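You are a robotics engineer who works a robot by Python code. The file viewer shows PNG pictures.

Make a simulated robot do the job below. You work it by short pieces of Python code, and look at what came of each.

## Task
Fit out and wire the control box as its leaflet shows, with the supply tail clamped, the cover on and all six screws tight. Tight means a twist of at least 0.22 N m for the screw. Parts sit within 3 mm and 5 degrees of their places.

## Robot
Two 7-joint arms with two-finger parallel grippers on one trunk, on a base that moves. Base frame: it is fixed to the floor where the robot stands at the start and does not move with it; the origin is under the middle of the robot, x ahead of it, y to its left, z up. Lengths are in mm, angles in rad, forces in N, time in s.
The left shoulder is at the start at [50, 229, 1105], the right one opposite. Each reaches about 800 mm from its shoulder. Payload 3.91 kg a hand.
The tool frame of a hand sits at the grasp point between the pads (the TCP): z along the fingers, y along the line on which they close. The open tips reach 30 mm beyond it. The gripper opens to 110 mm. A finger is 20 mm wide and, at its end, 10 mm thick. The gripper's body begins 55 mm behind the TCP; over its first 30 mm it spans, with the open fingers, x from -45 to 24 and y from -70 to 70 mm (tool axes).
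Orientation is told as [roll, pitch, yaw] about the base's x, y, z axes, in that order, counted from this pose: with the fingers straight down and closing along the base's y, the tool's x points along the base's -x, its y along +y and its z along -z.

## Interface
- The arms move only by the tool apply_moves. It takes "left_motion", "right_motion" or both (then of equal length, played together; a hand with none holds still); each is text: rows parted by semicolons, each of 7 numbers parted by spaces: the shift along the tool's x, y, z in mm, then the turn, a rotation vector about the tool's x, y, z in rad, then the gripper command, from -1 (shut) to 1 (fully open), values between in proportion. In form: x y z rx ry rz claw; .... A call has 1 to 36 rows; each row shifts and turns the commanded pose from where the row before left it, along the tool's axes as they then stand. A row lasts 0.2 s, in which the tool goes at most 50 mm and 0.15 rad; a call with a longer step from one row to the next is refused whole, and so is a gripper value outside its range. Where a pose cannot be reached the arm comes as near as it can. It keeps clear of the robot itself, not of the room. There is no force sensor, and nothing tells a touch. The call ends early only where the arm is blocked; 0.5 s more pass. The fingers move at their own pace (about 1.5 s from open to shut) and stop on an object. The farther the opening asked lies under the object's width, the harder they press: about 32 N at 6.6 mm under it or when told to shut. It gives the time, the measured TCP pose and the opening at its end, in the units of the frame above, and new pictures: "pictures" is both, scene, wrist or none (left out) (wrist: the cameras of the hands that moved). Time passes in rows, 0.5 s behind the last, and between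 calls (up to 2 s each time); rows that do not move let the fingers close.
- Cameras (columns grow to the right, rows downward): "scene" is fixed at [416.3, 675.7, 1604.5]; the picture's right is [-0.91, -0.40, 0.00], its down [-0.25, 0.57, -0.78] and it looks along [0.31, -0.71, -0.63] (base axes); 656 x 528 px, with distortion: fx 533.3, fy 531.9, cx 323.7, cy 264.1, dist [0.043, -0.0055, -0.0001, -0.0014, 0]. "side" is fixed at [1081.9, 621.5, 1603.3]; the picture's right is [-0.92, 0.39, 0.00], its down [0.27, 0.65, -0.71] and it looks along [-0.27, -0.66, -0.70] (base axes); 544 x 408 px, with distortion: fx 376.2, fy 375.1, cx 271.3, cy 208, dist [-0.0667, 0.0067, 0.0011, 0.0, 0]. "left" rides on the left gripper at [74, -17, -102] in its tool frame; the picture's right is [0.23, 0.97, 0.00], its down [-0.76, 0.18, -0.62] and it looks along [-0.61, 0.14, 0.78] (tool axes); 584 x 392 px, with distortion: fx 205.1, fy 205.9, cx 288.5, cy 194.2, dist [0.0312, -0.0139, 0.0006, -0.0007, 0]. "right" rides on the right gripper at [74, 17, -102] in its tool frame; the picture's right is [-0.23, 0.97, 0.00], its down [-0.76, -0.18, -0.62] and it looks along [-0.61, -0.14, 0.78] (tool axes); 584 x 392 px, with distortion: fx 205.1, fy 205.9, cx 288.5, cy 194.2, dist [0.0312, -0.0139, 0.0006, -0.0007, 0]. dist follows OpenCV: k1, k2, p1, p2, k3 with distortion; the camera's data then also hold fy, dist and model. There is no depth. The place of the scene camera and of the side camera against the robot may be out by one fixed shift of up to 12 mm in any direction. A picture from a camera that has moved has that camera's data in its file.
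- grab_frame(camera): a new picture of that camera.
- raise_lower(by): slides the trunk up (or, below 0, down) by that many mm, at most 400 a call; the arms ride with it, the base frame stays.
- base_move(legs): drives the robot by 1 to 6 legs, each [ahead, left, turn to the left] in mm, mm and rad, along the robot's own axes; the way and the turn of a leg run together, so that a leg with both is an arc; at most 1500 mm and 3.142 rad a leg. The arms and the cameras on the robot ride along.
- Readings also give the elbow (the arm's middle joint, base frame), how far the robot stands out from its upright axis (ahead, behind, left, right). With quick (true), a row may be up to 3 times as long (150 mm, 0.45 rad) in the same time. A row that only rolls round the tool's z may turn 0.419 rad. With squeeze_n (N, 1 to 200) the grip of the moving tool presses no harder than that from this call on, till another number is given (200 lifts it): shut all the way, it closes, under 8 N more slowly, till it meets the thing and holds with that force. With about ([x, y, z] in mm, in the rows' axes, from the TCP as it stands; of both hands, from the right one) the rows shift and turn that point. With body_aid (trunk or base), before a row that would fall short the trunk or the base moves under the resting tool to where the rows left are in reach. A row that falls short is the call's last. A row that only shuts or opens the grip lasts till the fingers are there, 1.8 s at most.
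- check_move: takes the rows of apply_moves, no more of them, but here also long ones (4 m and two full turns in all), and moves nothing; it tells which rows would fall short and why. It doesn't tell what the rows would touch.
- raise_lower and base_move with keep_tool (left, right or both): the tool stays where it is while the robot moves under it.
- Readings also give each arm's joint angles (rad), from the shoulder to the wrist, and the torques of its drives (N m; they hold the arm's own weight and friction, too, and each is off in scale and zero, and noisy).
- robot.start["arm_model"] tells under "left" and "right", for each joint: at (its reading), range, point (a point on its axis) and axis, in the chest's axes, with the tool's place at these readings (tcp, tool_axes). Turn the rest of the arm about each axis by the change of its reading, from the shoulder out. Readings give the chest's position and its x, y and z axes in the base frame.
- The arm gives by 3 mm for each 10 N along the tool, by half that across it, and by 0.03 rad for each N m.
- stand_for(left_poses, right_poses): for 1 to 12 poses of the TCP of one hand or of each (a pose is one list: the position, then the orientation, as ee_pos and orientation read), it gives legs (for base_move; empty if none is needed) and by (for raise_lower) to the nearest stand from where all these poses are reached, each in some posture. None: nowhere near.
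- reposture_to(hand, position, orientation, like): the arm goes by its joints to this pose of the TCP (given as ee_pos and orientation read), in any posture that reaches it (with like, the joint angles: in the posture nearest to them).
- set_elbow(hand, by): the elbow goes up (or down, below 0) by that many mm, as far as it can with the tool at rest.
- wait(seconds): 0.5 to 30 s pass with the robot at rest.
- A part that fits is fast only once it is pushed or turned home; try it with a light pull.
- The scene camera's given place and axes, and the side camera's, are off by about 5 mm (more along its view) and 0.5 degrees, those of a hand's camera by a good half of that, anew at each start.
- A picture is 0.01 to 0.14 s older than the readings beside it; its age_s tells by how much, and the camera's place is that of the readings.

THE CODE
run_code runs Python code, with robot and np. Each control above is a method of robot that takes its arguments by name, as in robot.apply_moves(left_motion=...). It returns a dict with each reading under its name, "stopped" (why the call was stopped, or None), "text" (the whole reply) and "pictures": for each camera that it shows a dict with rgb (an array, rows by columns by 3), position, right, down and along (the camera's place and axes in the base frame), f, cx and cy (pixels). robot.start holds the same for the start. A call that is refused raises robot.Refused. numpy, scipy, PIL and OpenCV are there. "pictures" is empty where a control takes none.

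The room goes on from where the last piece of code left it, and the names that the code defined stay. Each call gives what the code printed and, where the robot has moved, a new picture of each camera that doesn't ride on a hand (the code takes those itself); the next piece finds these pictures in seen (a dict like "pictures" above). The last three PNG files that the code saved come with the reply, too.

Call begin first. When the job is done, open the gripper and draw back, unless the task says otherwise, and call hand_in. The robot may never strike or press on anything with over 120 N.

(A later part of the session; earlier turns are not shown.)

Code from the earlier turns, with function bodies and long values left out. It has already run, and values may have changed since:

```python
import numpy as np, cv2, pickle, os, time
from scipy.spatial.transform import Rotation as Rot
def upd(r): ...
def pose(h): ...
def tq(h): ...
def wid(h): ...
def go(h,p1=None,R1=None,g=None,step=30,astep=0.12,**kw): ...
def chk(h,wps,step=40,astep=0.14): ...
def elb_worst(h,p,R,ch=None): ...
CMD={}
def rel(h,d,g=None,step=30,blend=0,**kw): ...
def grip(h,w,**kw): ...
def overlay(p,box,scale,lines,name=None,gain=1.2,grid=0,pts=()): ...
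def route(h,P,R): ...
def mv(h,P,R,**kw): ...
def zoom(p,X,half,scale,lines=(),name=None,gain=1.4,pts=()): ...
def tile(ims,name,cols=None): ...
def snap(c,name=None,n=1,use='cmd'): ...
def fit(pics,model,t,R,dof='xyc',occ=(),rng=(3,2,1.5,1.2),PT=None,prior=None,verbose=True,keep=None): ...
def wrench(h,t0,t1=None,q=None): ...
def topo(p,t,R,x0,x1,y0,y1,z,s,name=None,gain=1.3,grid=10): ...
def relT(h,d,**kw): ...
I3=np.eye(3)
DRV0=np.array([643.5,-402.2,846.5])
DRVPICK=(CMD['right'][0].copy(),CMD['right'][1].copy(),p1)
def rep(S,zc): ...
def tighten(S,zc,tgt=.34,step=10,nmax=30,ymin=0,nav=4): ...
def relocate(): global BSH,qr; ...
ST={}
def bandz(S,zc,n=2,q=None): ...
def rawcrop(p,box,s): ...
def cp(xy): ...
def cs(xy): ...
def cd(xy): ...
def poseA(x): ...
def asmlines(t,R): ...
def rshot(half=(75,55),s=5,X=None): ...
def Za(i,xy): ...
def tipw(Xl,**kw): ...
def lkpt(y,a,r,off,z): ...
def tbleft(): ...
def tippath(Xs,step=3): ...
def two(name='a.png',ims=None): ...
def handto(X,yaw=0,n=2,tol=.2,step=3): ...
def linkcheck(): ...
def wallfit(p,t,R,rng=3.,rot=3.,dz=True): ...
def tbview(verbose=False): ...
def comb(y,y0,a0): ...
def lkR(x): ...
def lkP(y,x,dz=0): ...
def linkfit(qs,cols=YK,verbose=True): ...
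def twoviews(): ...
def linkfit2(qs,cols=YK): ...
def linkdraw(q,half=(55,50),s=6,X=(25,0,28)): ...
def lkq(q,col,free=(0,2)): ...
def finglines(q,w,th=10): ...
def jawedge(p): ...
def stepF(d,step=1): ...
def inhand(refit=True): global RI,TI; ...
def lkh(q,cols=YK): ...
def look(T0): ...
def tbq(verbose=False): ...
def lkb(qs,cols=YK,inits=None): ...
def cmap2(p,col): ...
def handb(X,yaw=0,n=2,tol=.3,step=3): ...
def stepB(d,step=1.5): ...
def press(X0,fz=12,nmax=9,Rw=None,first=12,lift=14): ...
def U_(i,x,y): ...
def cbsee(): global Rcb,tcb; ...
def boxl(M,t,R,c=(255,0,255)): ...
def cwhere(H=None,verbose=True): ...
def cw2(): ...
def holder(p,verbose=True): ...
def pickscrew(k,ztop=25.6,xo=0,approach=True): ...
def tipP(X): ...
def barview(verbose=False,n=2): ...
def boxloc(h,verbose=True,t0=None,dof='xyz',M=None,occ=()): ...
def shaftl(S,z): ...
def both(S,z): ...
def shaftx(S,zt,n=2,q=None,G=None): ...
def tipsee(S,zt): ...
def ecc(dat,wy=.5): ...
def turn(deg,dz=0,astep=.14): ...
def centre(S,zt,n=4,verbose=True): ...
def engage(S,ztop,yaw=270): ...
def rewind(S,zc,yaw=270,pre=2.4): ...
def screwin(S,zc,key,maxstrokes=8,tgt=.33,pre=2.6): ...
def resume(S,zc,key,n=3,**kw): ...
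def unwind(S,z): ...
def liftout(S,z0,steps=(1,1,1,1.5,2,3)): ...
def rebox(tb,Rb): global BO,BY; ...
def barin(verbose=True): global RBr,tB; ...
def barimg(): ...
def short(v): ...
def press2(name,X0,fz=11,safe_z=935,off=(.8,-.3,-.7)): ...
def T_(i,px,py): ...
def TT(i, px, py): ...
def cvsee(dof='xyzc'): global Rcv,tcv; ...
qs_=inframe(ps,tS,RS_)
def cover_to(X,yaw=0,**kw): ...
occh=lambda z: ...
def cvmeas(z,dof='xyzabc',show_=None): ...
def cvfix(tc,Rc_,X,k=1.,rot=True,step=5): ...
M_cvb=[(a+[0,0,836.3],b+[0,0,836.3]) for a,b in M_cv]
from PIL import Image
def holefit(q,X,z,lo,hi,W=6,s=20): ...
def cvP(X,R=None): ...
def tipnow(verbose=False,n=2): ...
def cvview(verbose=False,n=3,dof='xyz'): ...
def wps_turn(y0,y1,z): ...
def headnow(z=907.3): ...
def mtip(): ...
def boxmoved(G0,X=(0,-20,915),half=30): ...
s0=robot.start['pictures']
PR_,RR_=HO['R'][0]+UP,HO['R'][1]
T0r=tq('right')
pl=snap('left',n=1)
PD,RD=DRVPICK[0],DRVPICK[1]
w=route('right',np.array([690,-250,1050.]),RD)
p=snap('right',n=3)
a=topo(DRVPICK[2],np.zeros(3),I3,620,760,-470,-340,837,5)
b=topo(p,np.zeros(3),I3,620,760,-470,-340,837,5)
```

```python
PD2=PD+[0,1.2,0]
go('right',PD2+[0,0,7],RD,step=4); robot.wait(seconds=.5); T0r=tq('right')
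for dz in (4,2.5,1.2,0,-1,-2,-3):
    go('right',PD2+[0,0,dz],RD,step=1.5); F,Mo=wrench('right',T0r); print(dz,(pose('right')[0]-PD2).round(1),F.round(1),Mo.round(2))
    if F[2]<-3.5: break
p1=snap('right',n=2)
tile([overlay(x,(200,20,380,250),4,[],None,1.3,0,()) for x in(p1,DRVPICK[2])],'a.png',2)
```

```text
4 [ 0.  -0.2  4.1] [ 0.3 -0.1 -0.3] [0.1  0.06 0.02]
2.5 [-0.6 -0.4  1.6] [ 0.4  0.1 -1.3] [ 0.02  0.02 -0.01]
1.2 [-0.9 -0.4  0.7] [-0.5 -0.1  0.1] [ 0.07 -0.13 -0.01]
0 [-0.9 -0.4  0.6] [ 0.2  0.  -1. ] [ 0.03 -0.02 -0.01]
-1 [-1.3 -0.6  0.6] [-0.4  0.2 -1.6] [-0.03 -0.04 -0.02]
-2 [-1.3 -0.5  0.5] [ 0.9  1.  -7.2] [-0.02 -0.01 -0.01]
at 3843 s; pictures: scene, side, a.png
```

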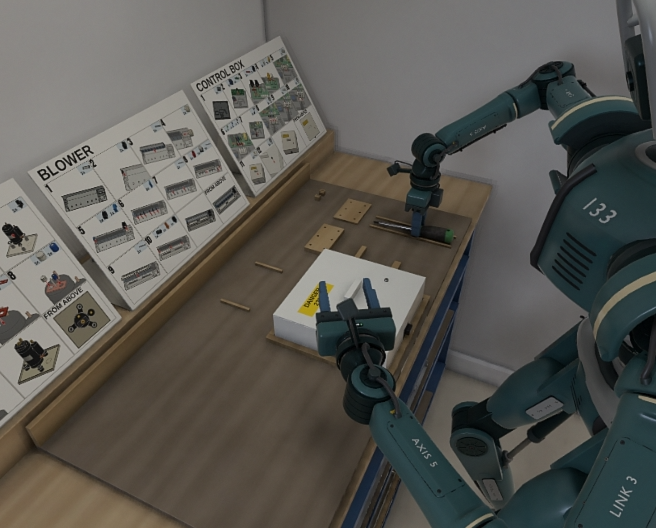

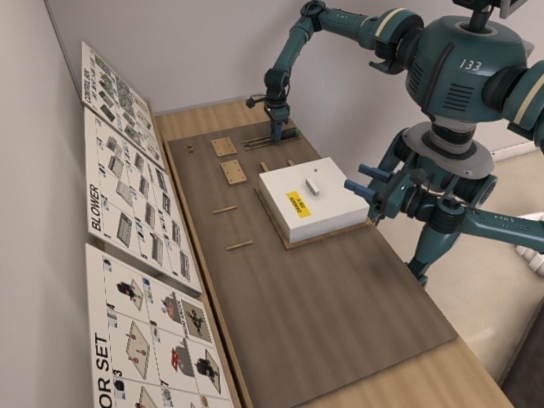

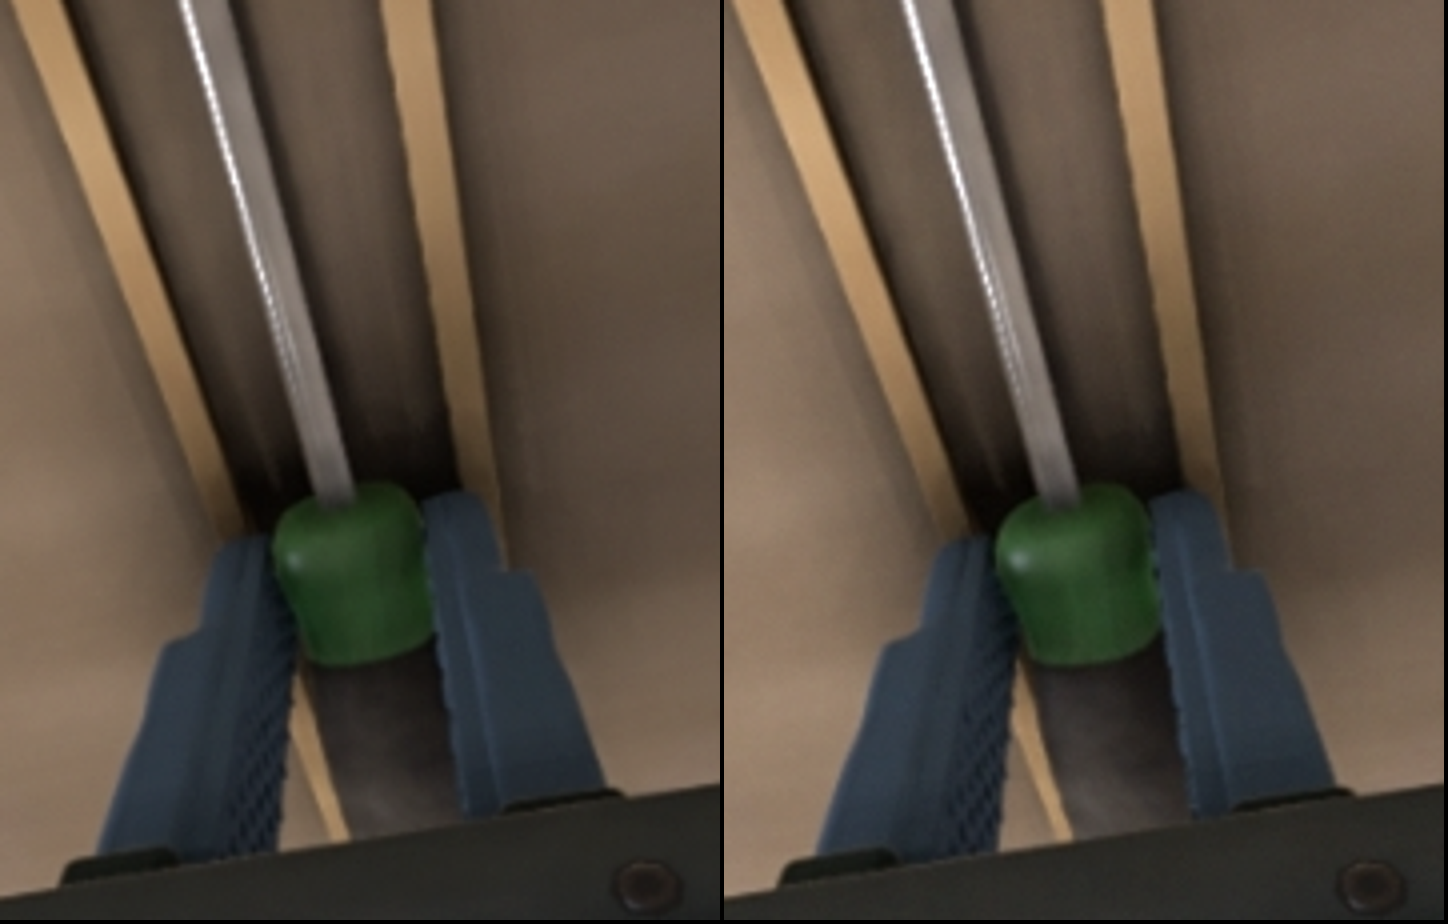

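```python
go('right',PD2+[-.5,0,0.3],RD,step=1.5); grip('right',44); rel('right',[0,0,15],step=4); rel('right',[0,0,130],step=20); p1=snap('right',n=2)
# left hand back and up, clear of the box
go('left',CMD['left'][0]+[-60,130,70],CMD['left'][1],step=20); grip('left',110); grip('right',110)
ps=snap('scene',n=4); pd=snap('side',n=4)
a=dict(ps); a['rgb']=s0['scene']['rgb']; b=dict(pd); b['rgb']=s0['side']['rgb']
tile([zoom(a,DRV0,(70,40),6,gain=1.4),zoom(b,DRV0,(60,34),7,gain=1.2),zoom(ps,DRV0,(70,40),6,gain=1.4),zoom(pd,DRV0,(60,34),7,gain=1.2)],'a.png',2)
tile([np.array(Image.fromarray(x.astype(np.uint8)).resize((900,int(900*x.shape[0]/x.shape[1])),Image.BICUBIC)) for x in (s0['scene']['rgb'],ps['rgb'],s0['side']['rgb'],pd['rgb'])],'b.png',2)
import glob,os; print(sorted(glob.glob('*.png')))
```

```text
['a.png', 'a1.png', 'a2.png', 'a3.png', 'b.png', 'c.png', 'leaf.png', 'left.png', 'right.png', 'scene.png', 'side.png']
at 3851 s; pictures: scene, side, a.png, b.png
```

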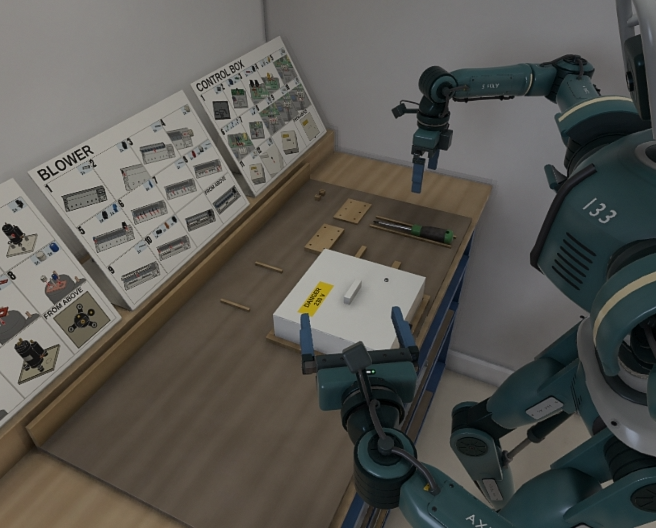

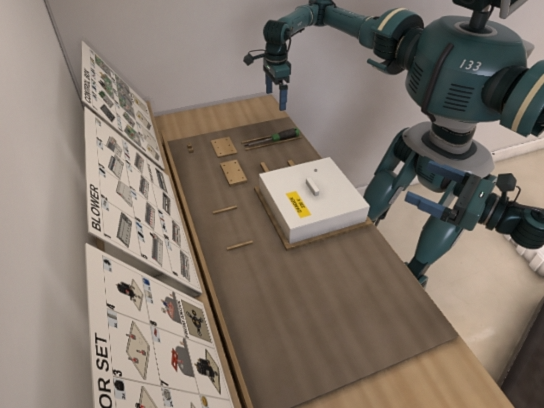

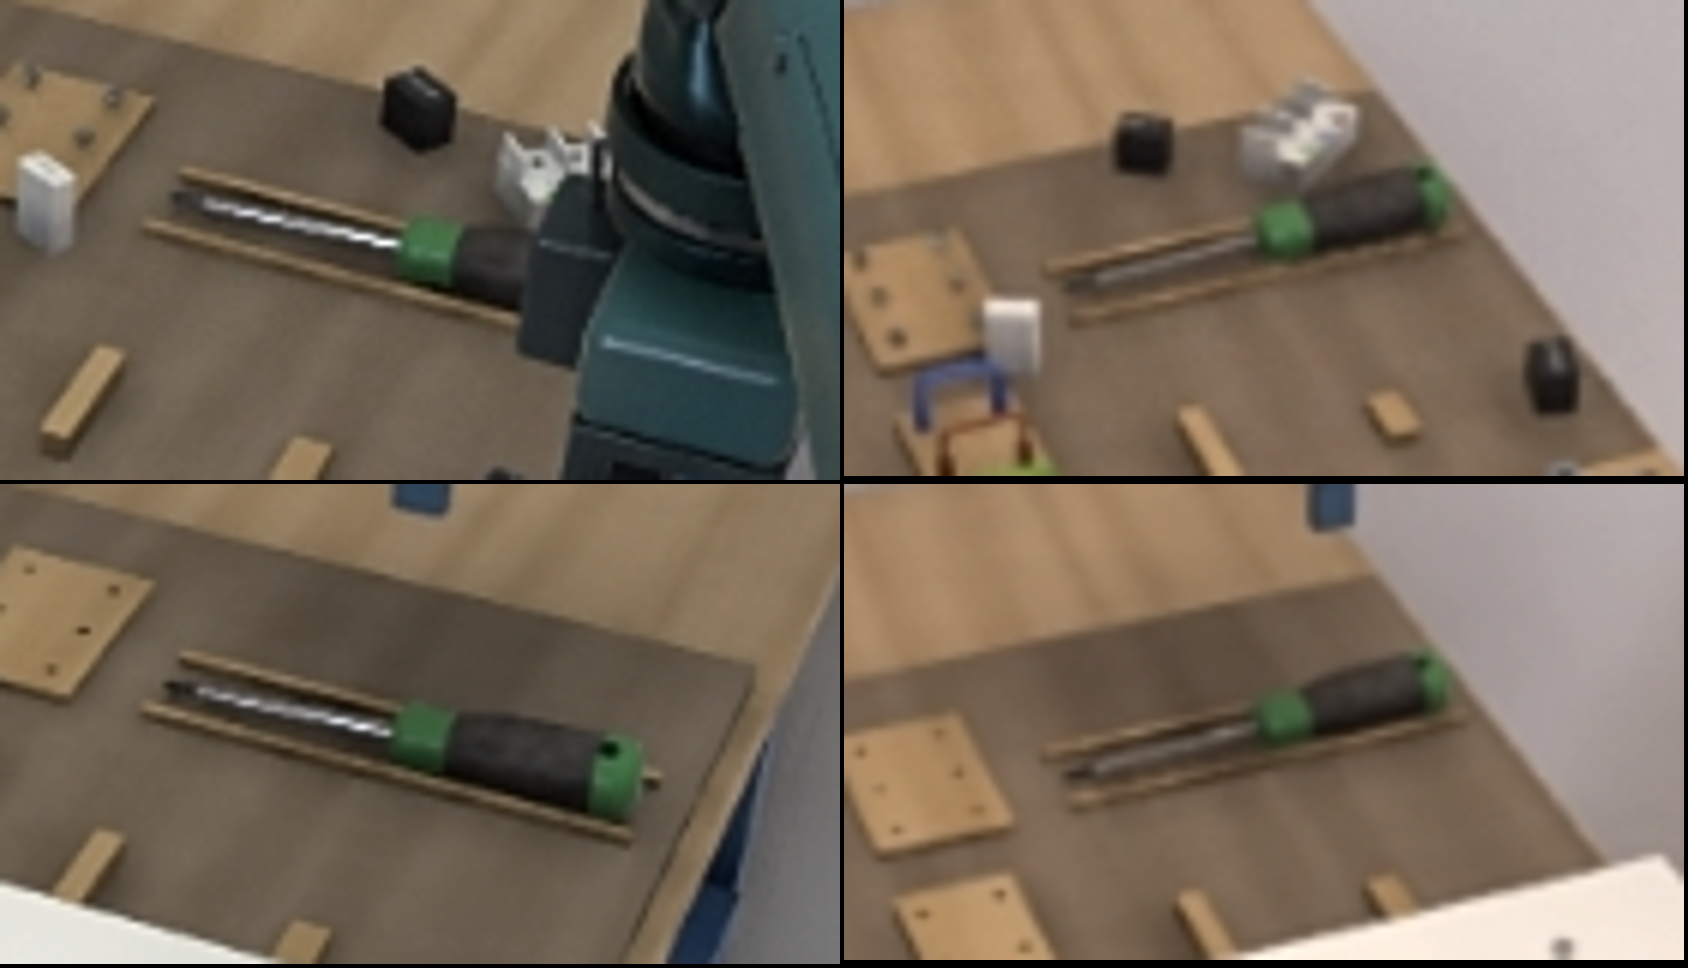

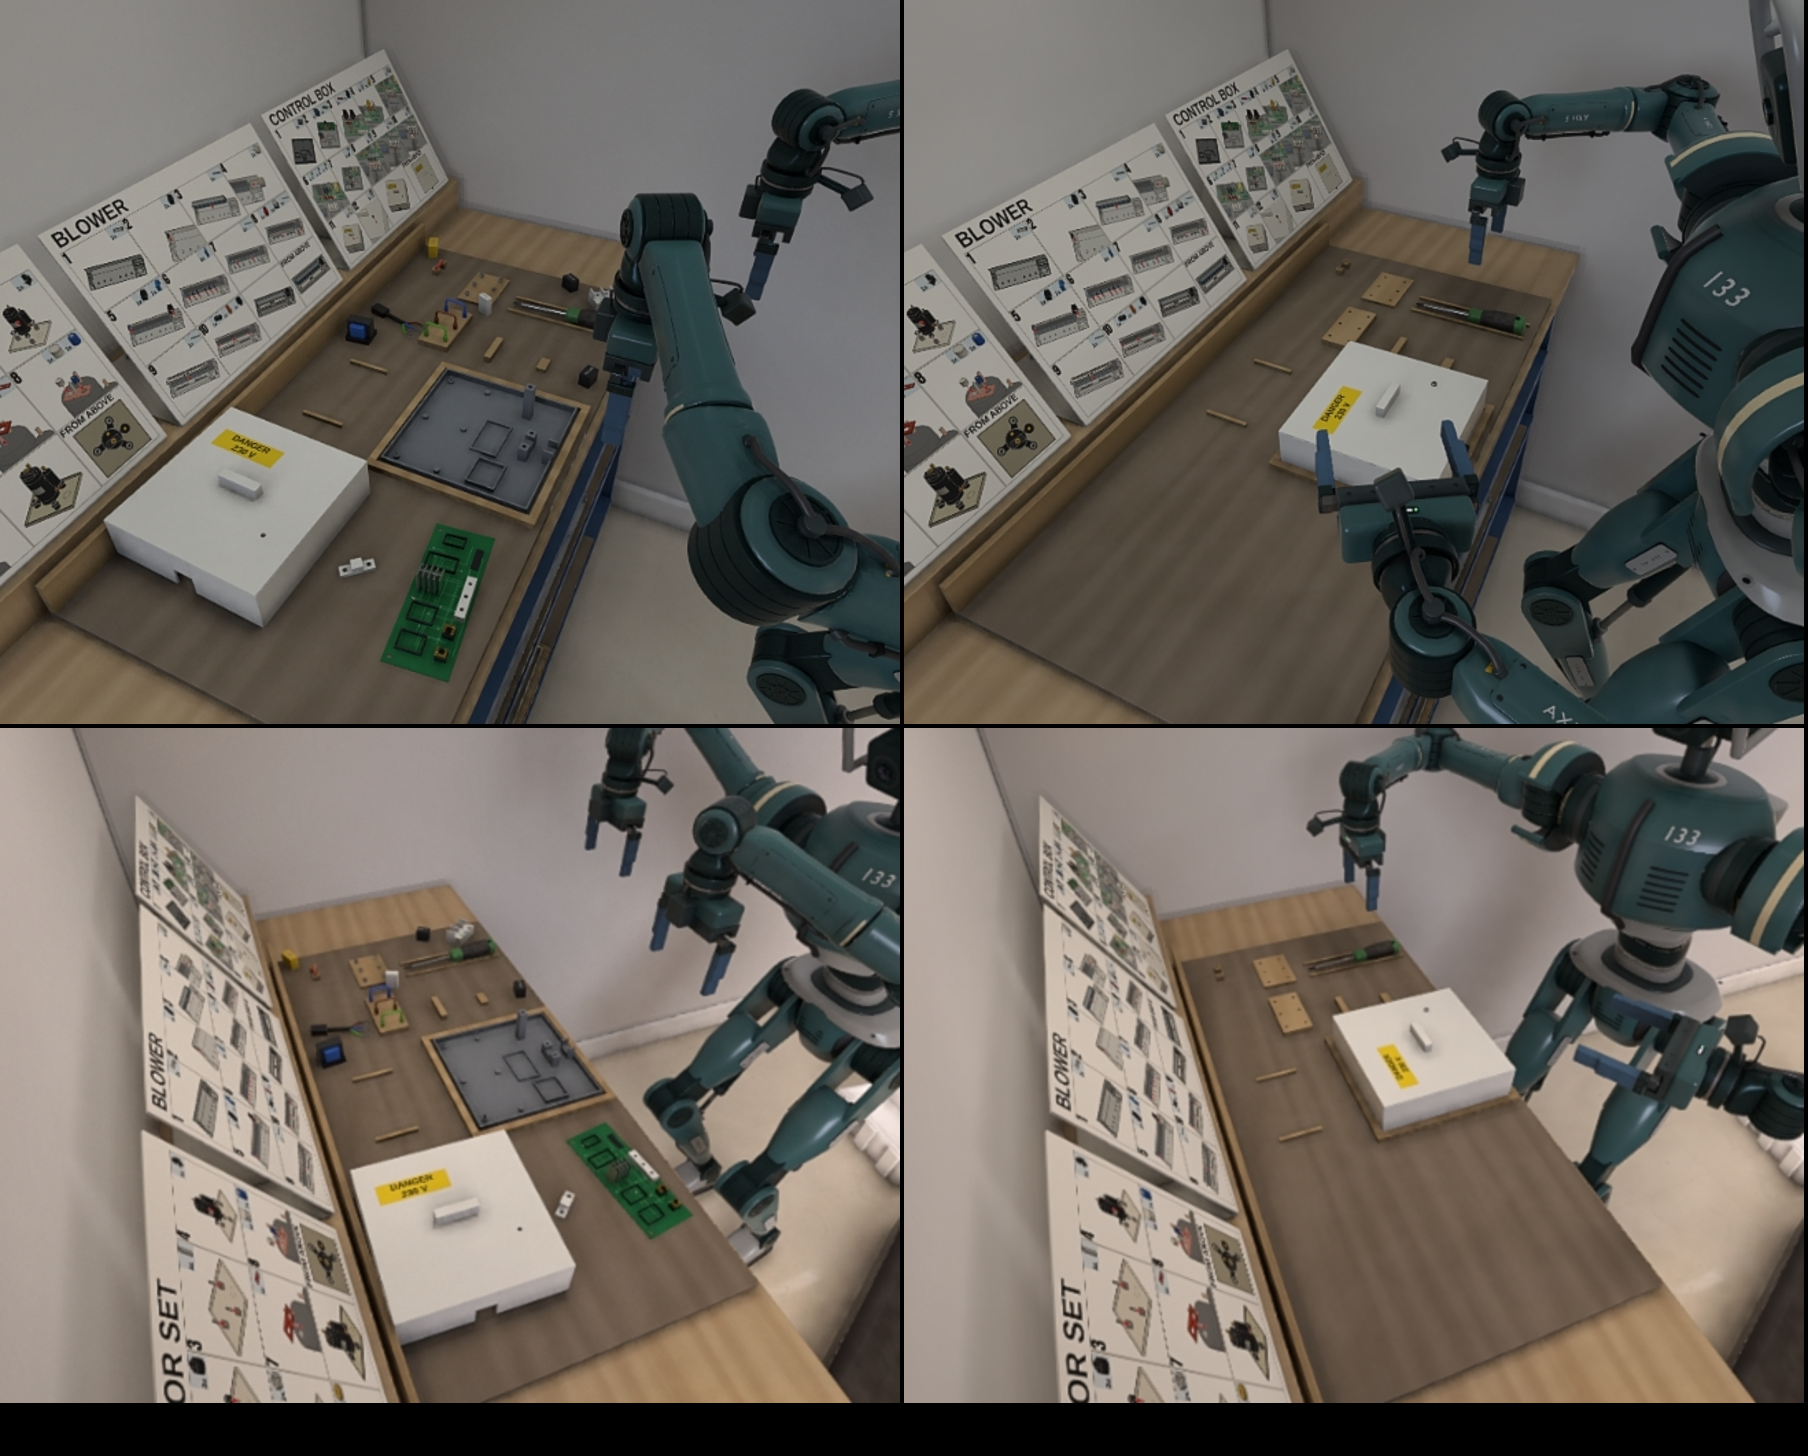

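```python
go('left',CMD['left'][0]+[-50,110,40],CMD['left'][1],step=20); robot.wait(seconds=2)
a=dict(qs_); a['rgb']=snap('scene',n=5)['rgb']
t,R=fit([a],M_cvb[:1],np.array([.3,-.5,0]),I3,dof='xyzabc'); print(t.round(2),np.degrees(Rot.from_matrix(R).as_rotvec()).round(2))
zoom(a,(0,0,865),(100,85),7,name='a.png',gain=1.2)
import os; print(os.path.abspath('leaf.png')); im=Image.open('leaf.png'); print(im.size); im.thumbnail((1900,1900)); im.save('b.png')
print(pose('left')[0],pose('right')[0],wid('left'),wid('right'))
```

```text
fit t [ 5.73 -2.03 -0.23] n 614 / 1299 res 0.27
[ 5.73 -2.03 -0.23] [-0.06 -0.33  0.08]
/workdir/runs/start0/leaf.png
(1360, 1520)
[ 525.9  338.7 1146.6] [ 643.1 -400.5 1016.5] 110.0 110.0
at 3855 s; pictures: scene, side, a.png, b.png
```

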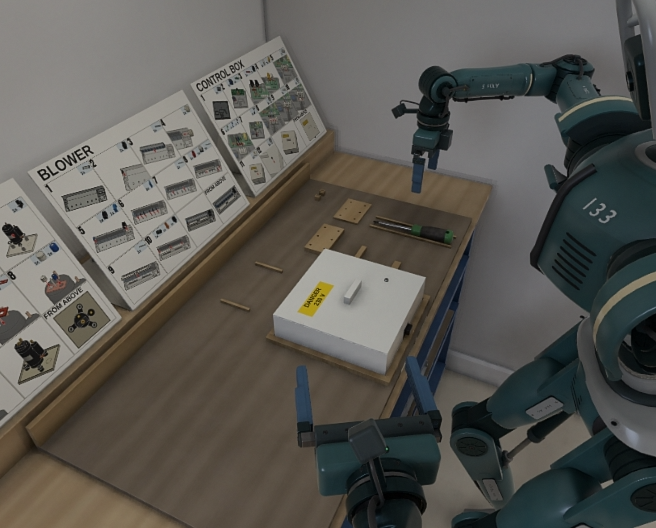

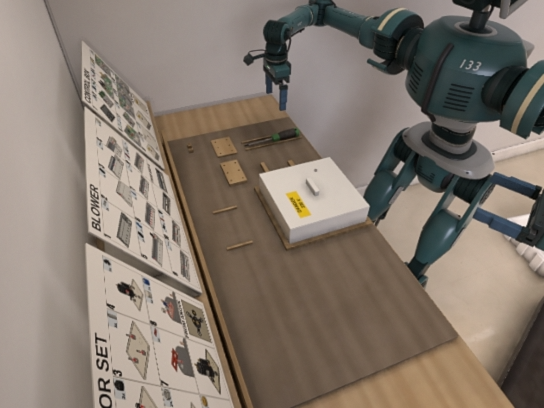

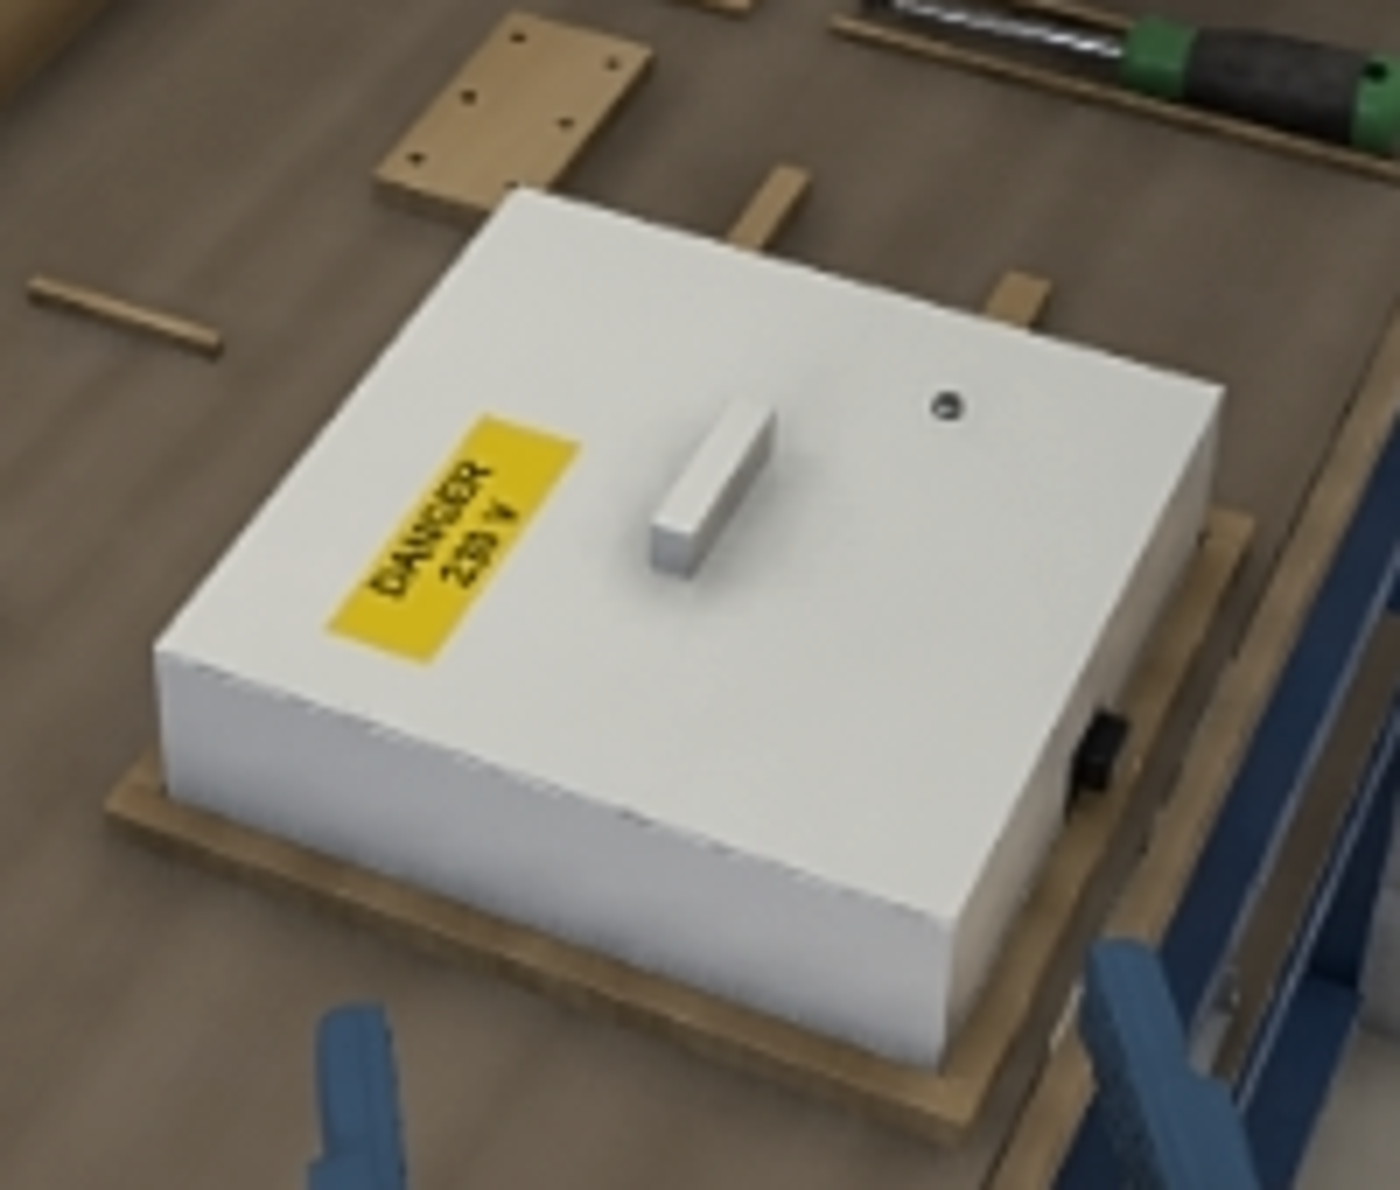

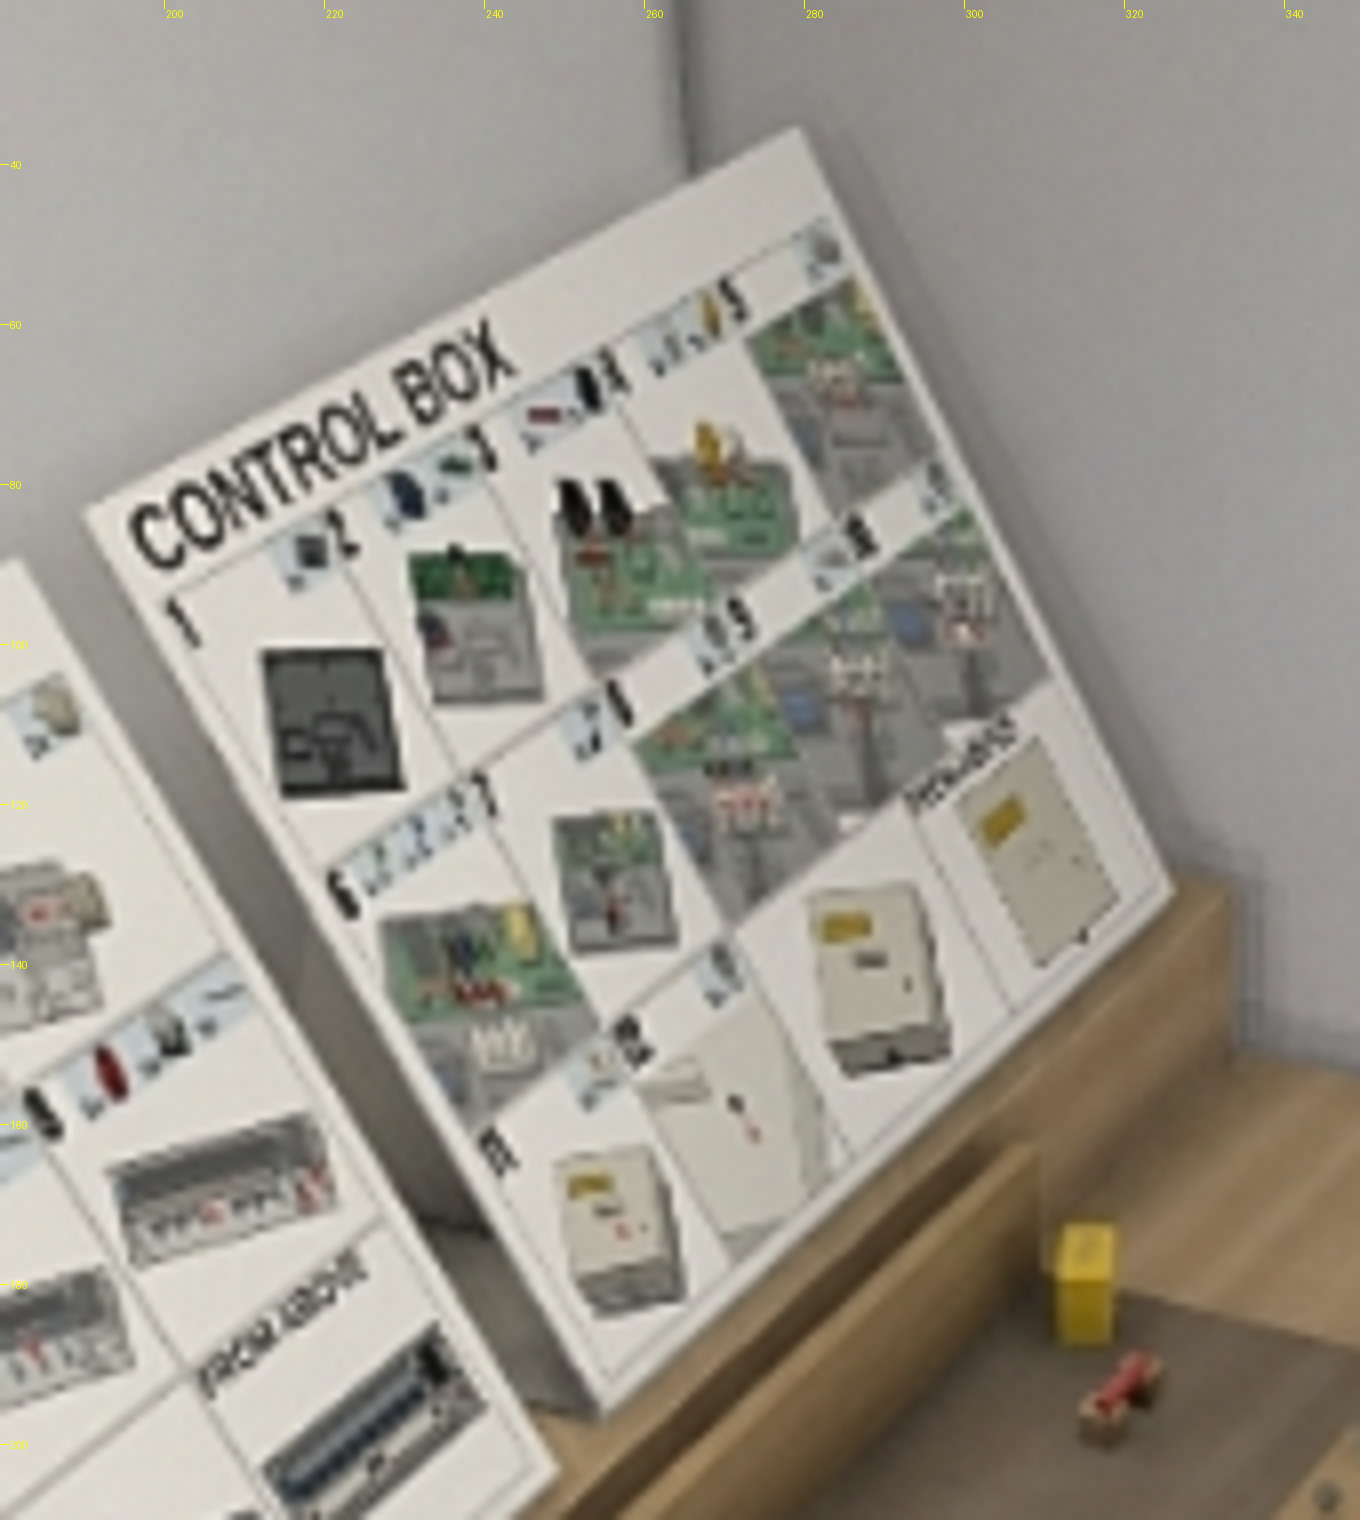

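Request:
hand_in()

```text
Handed in.
```

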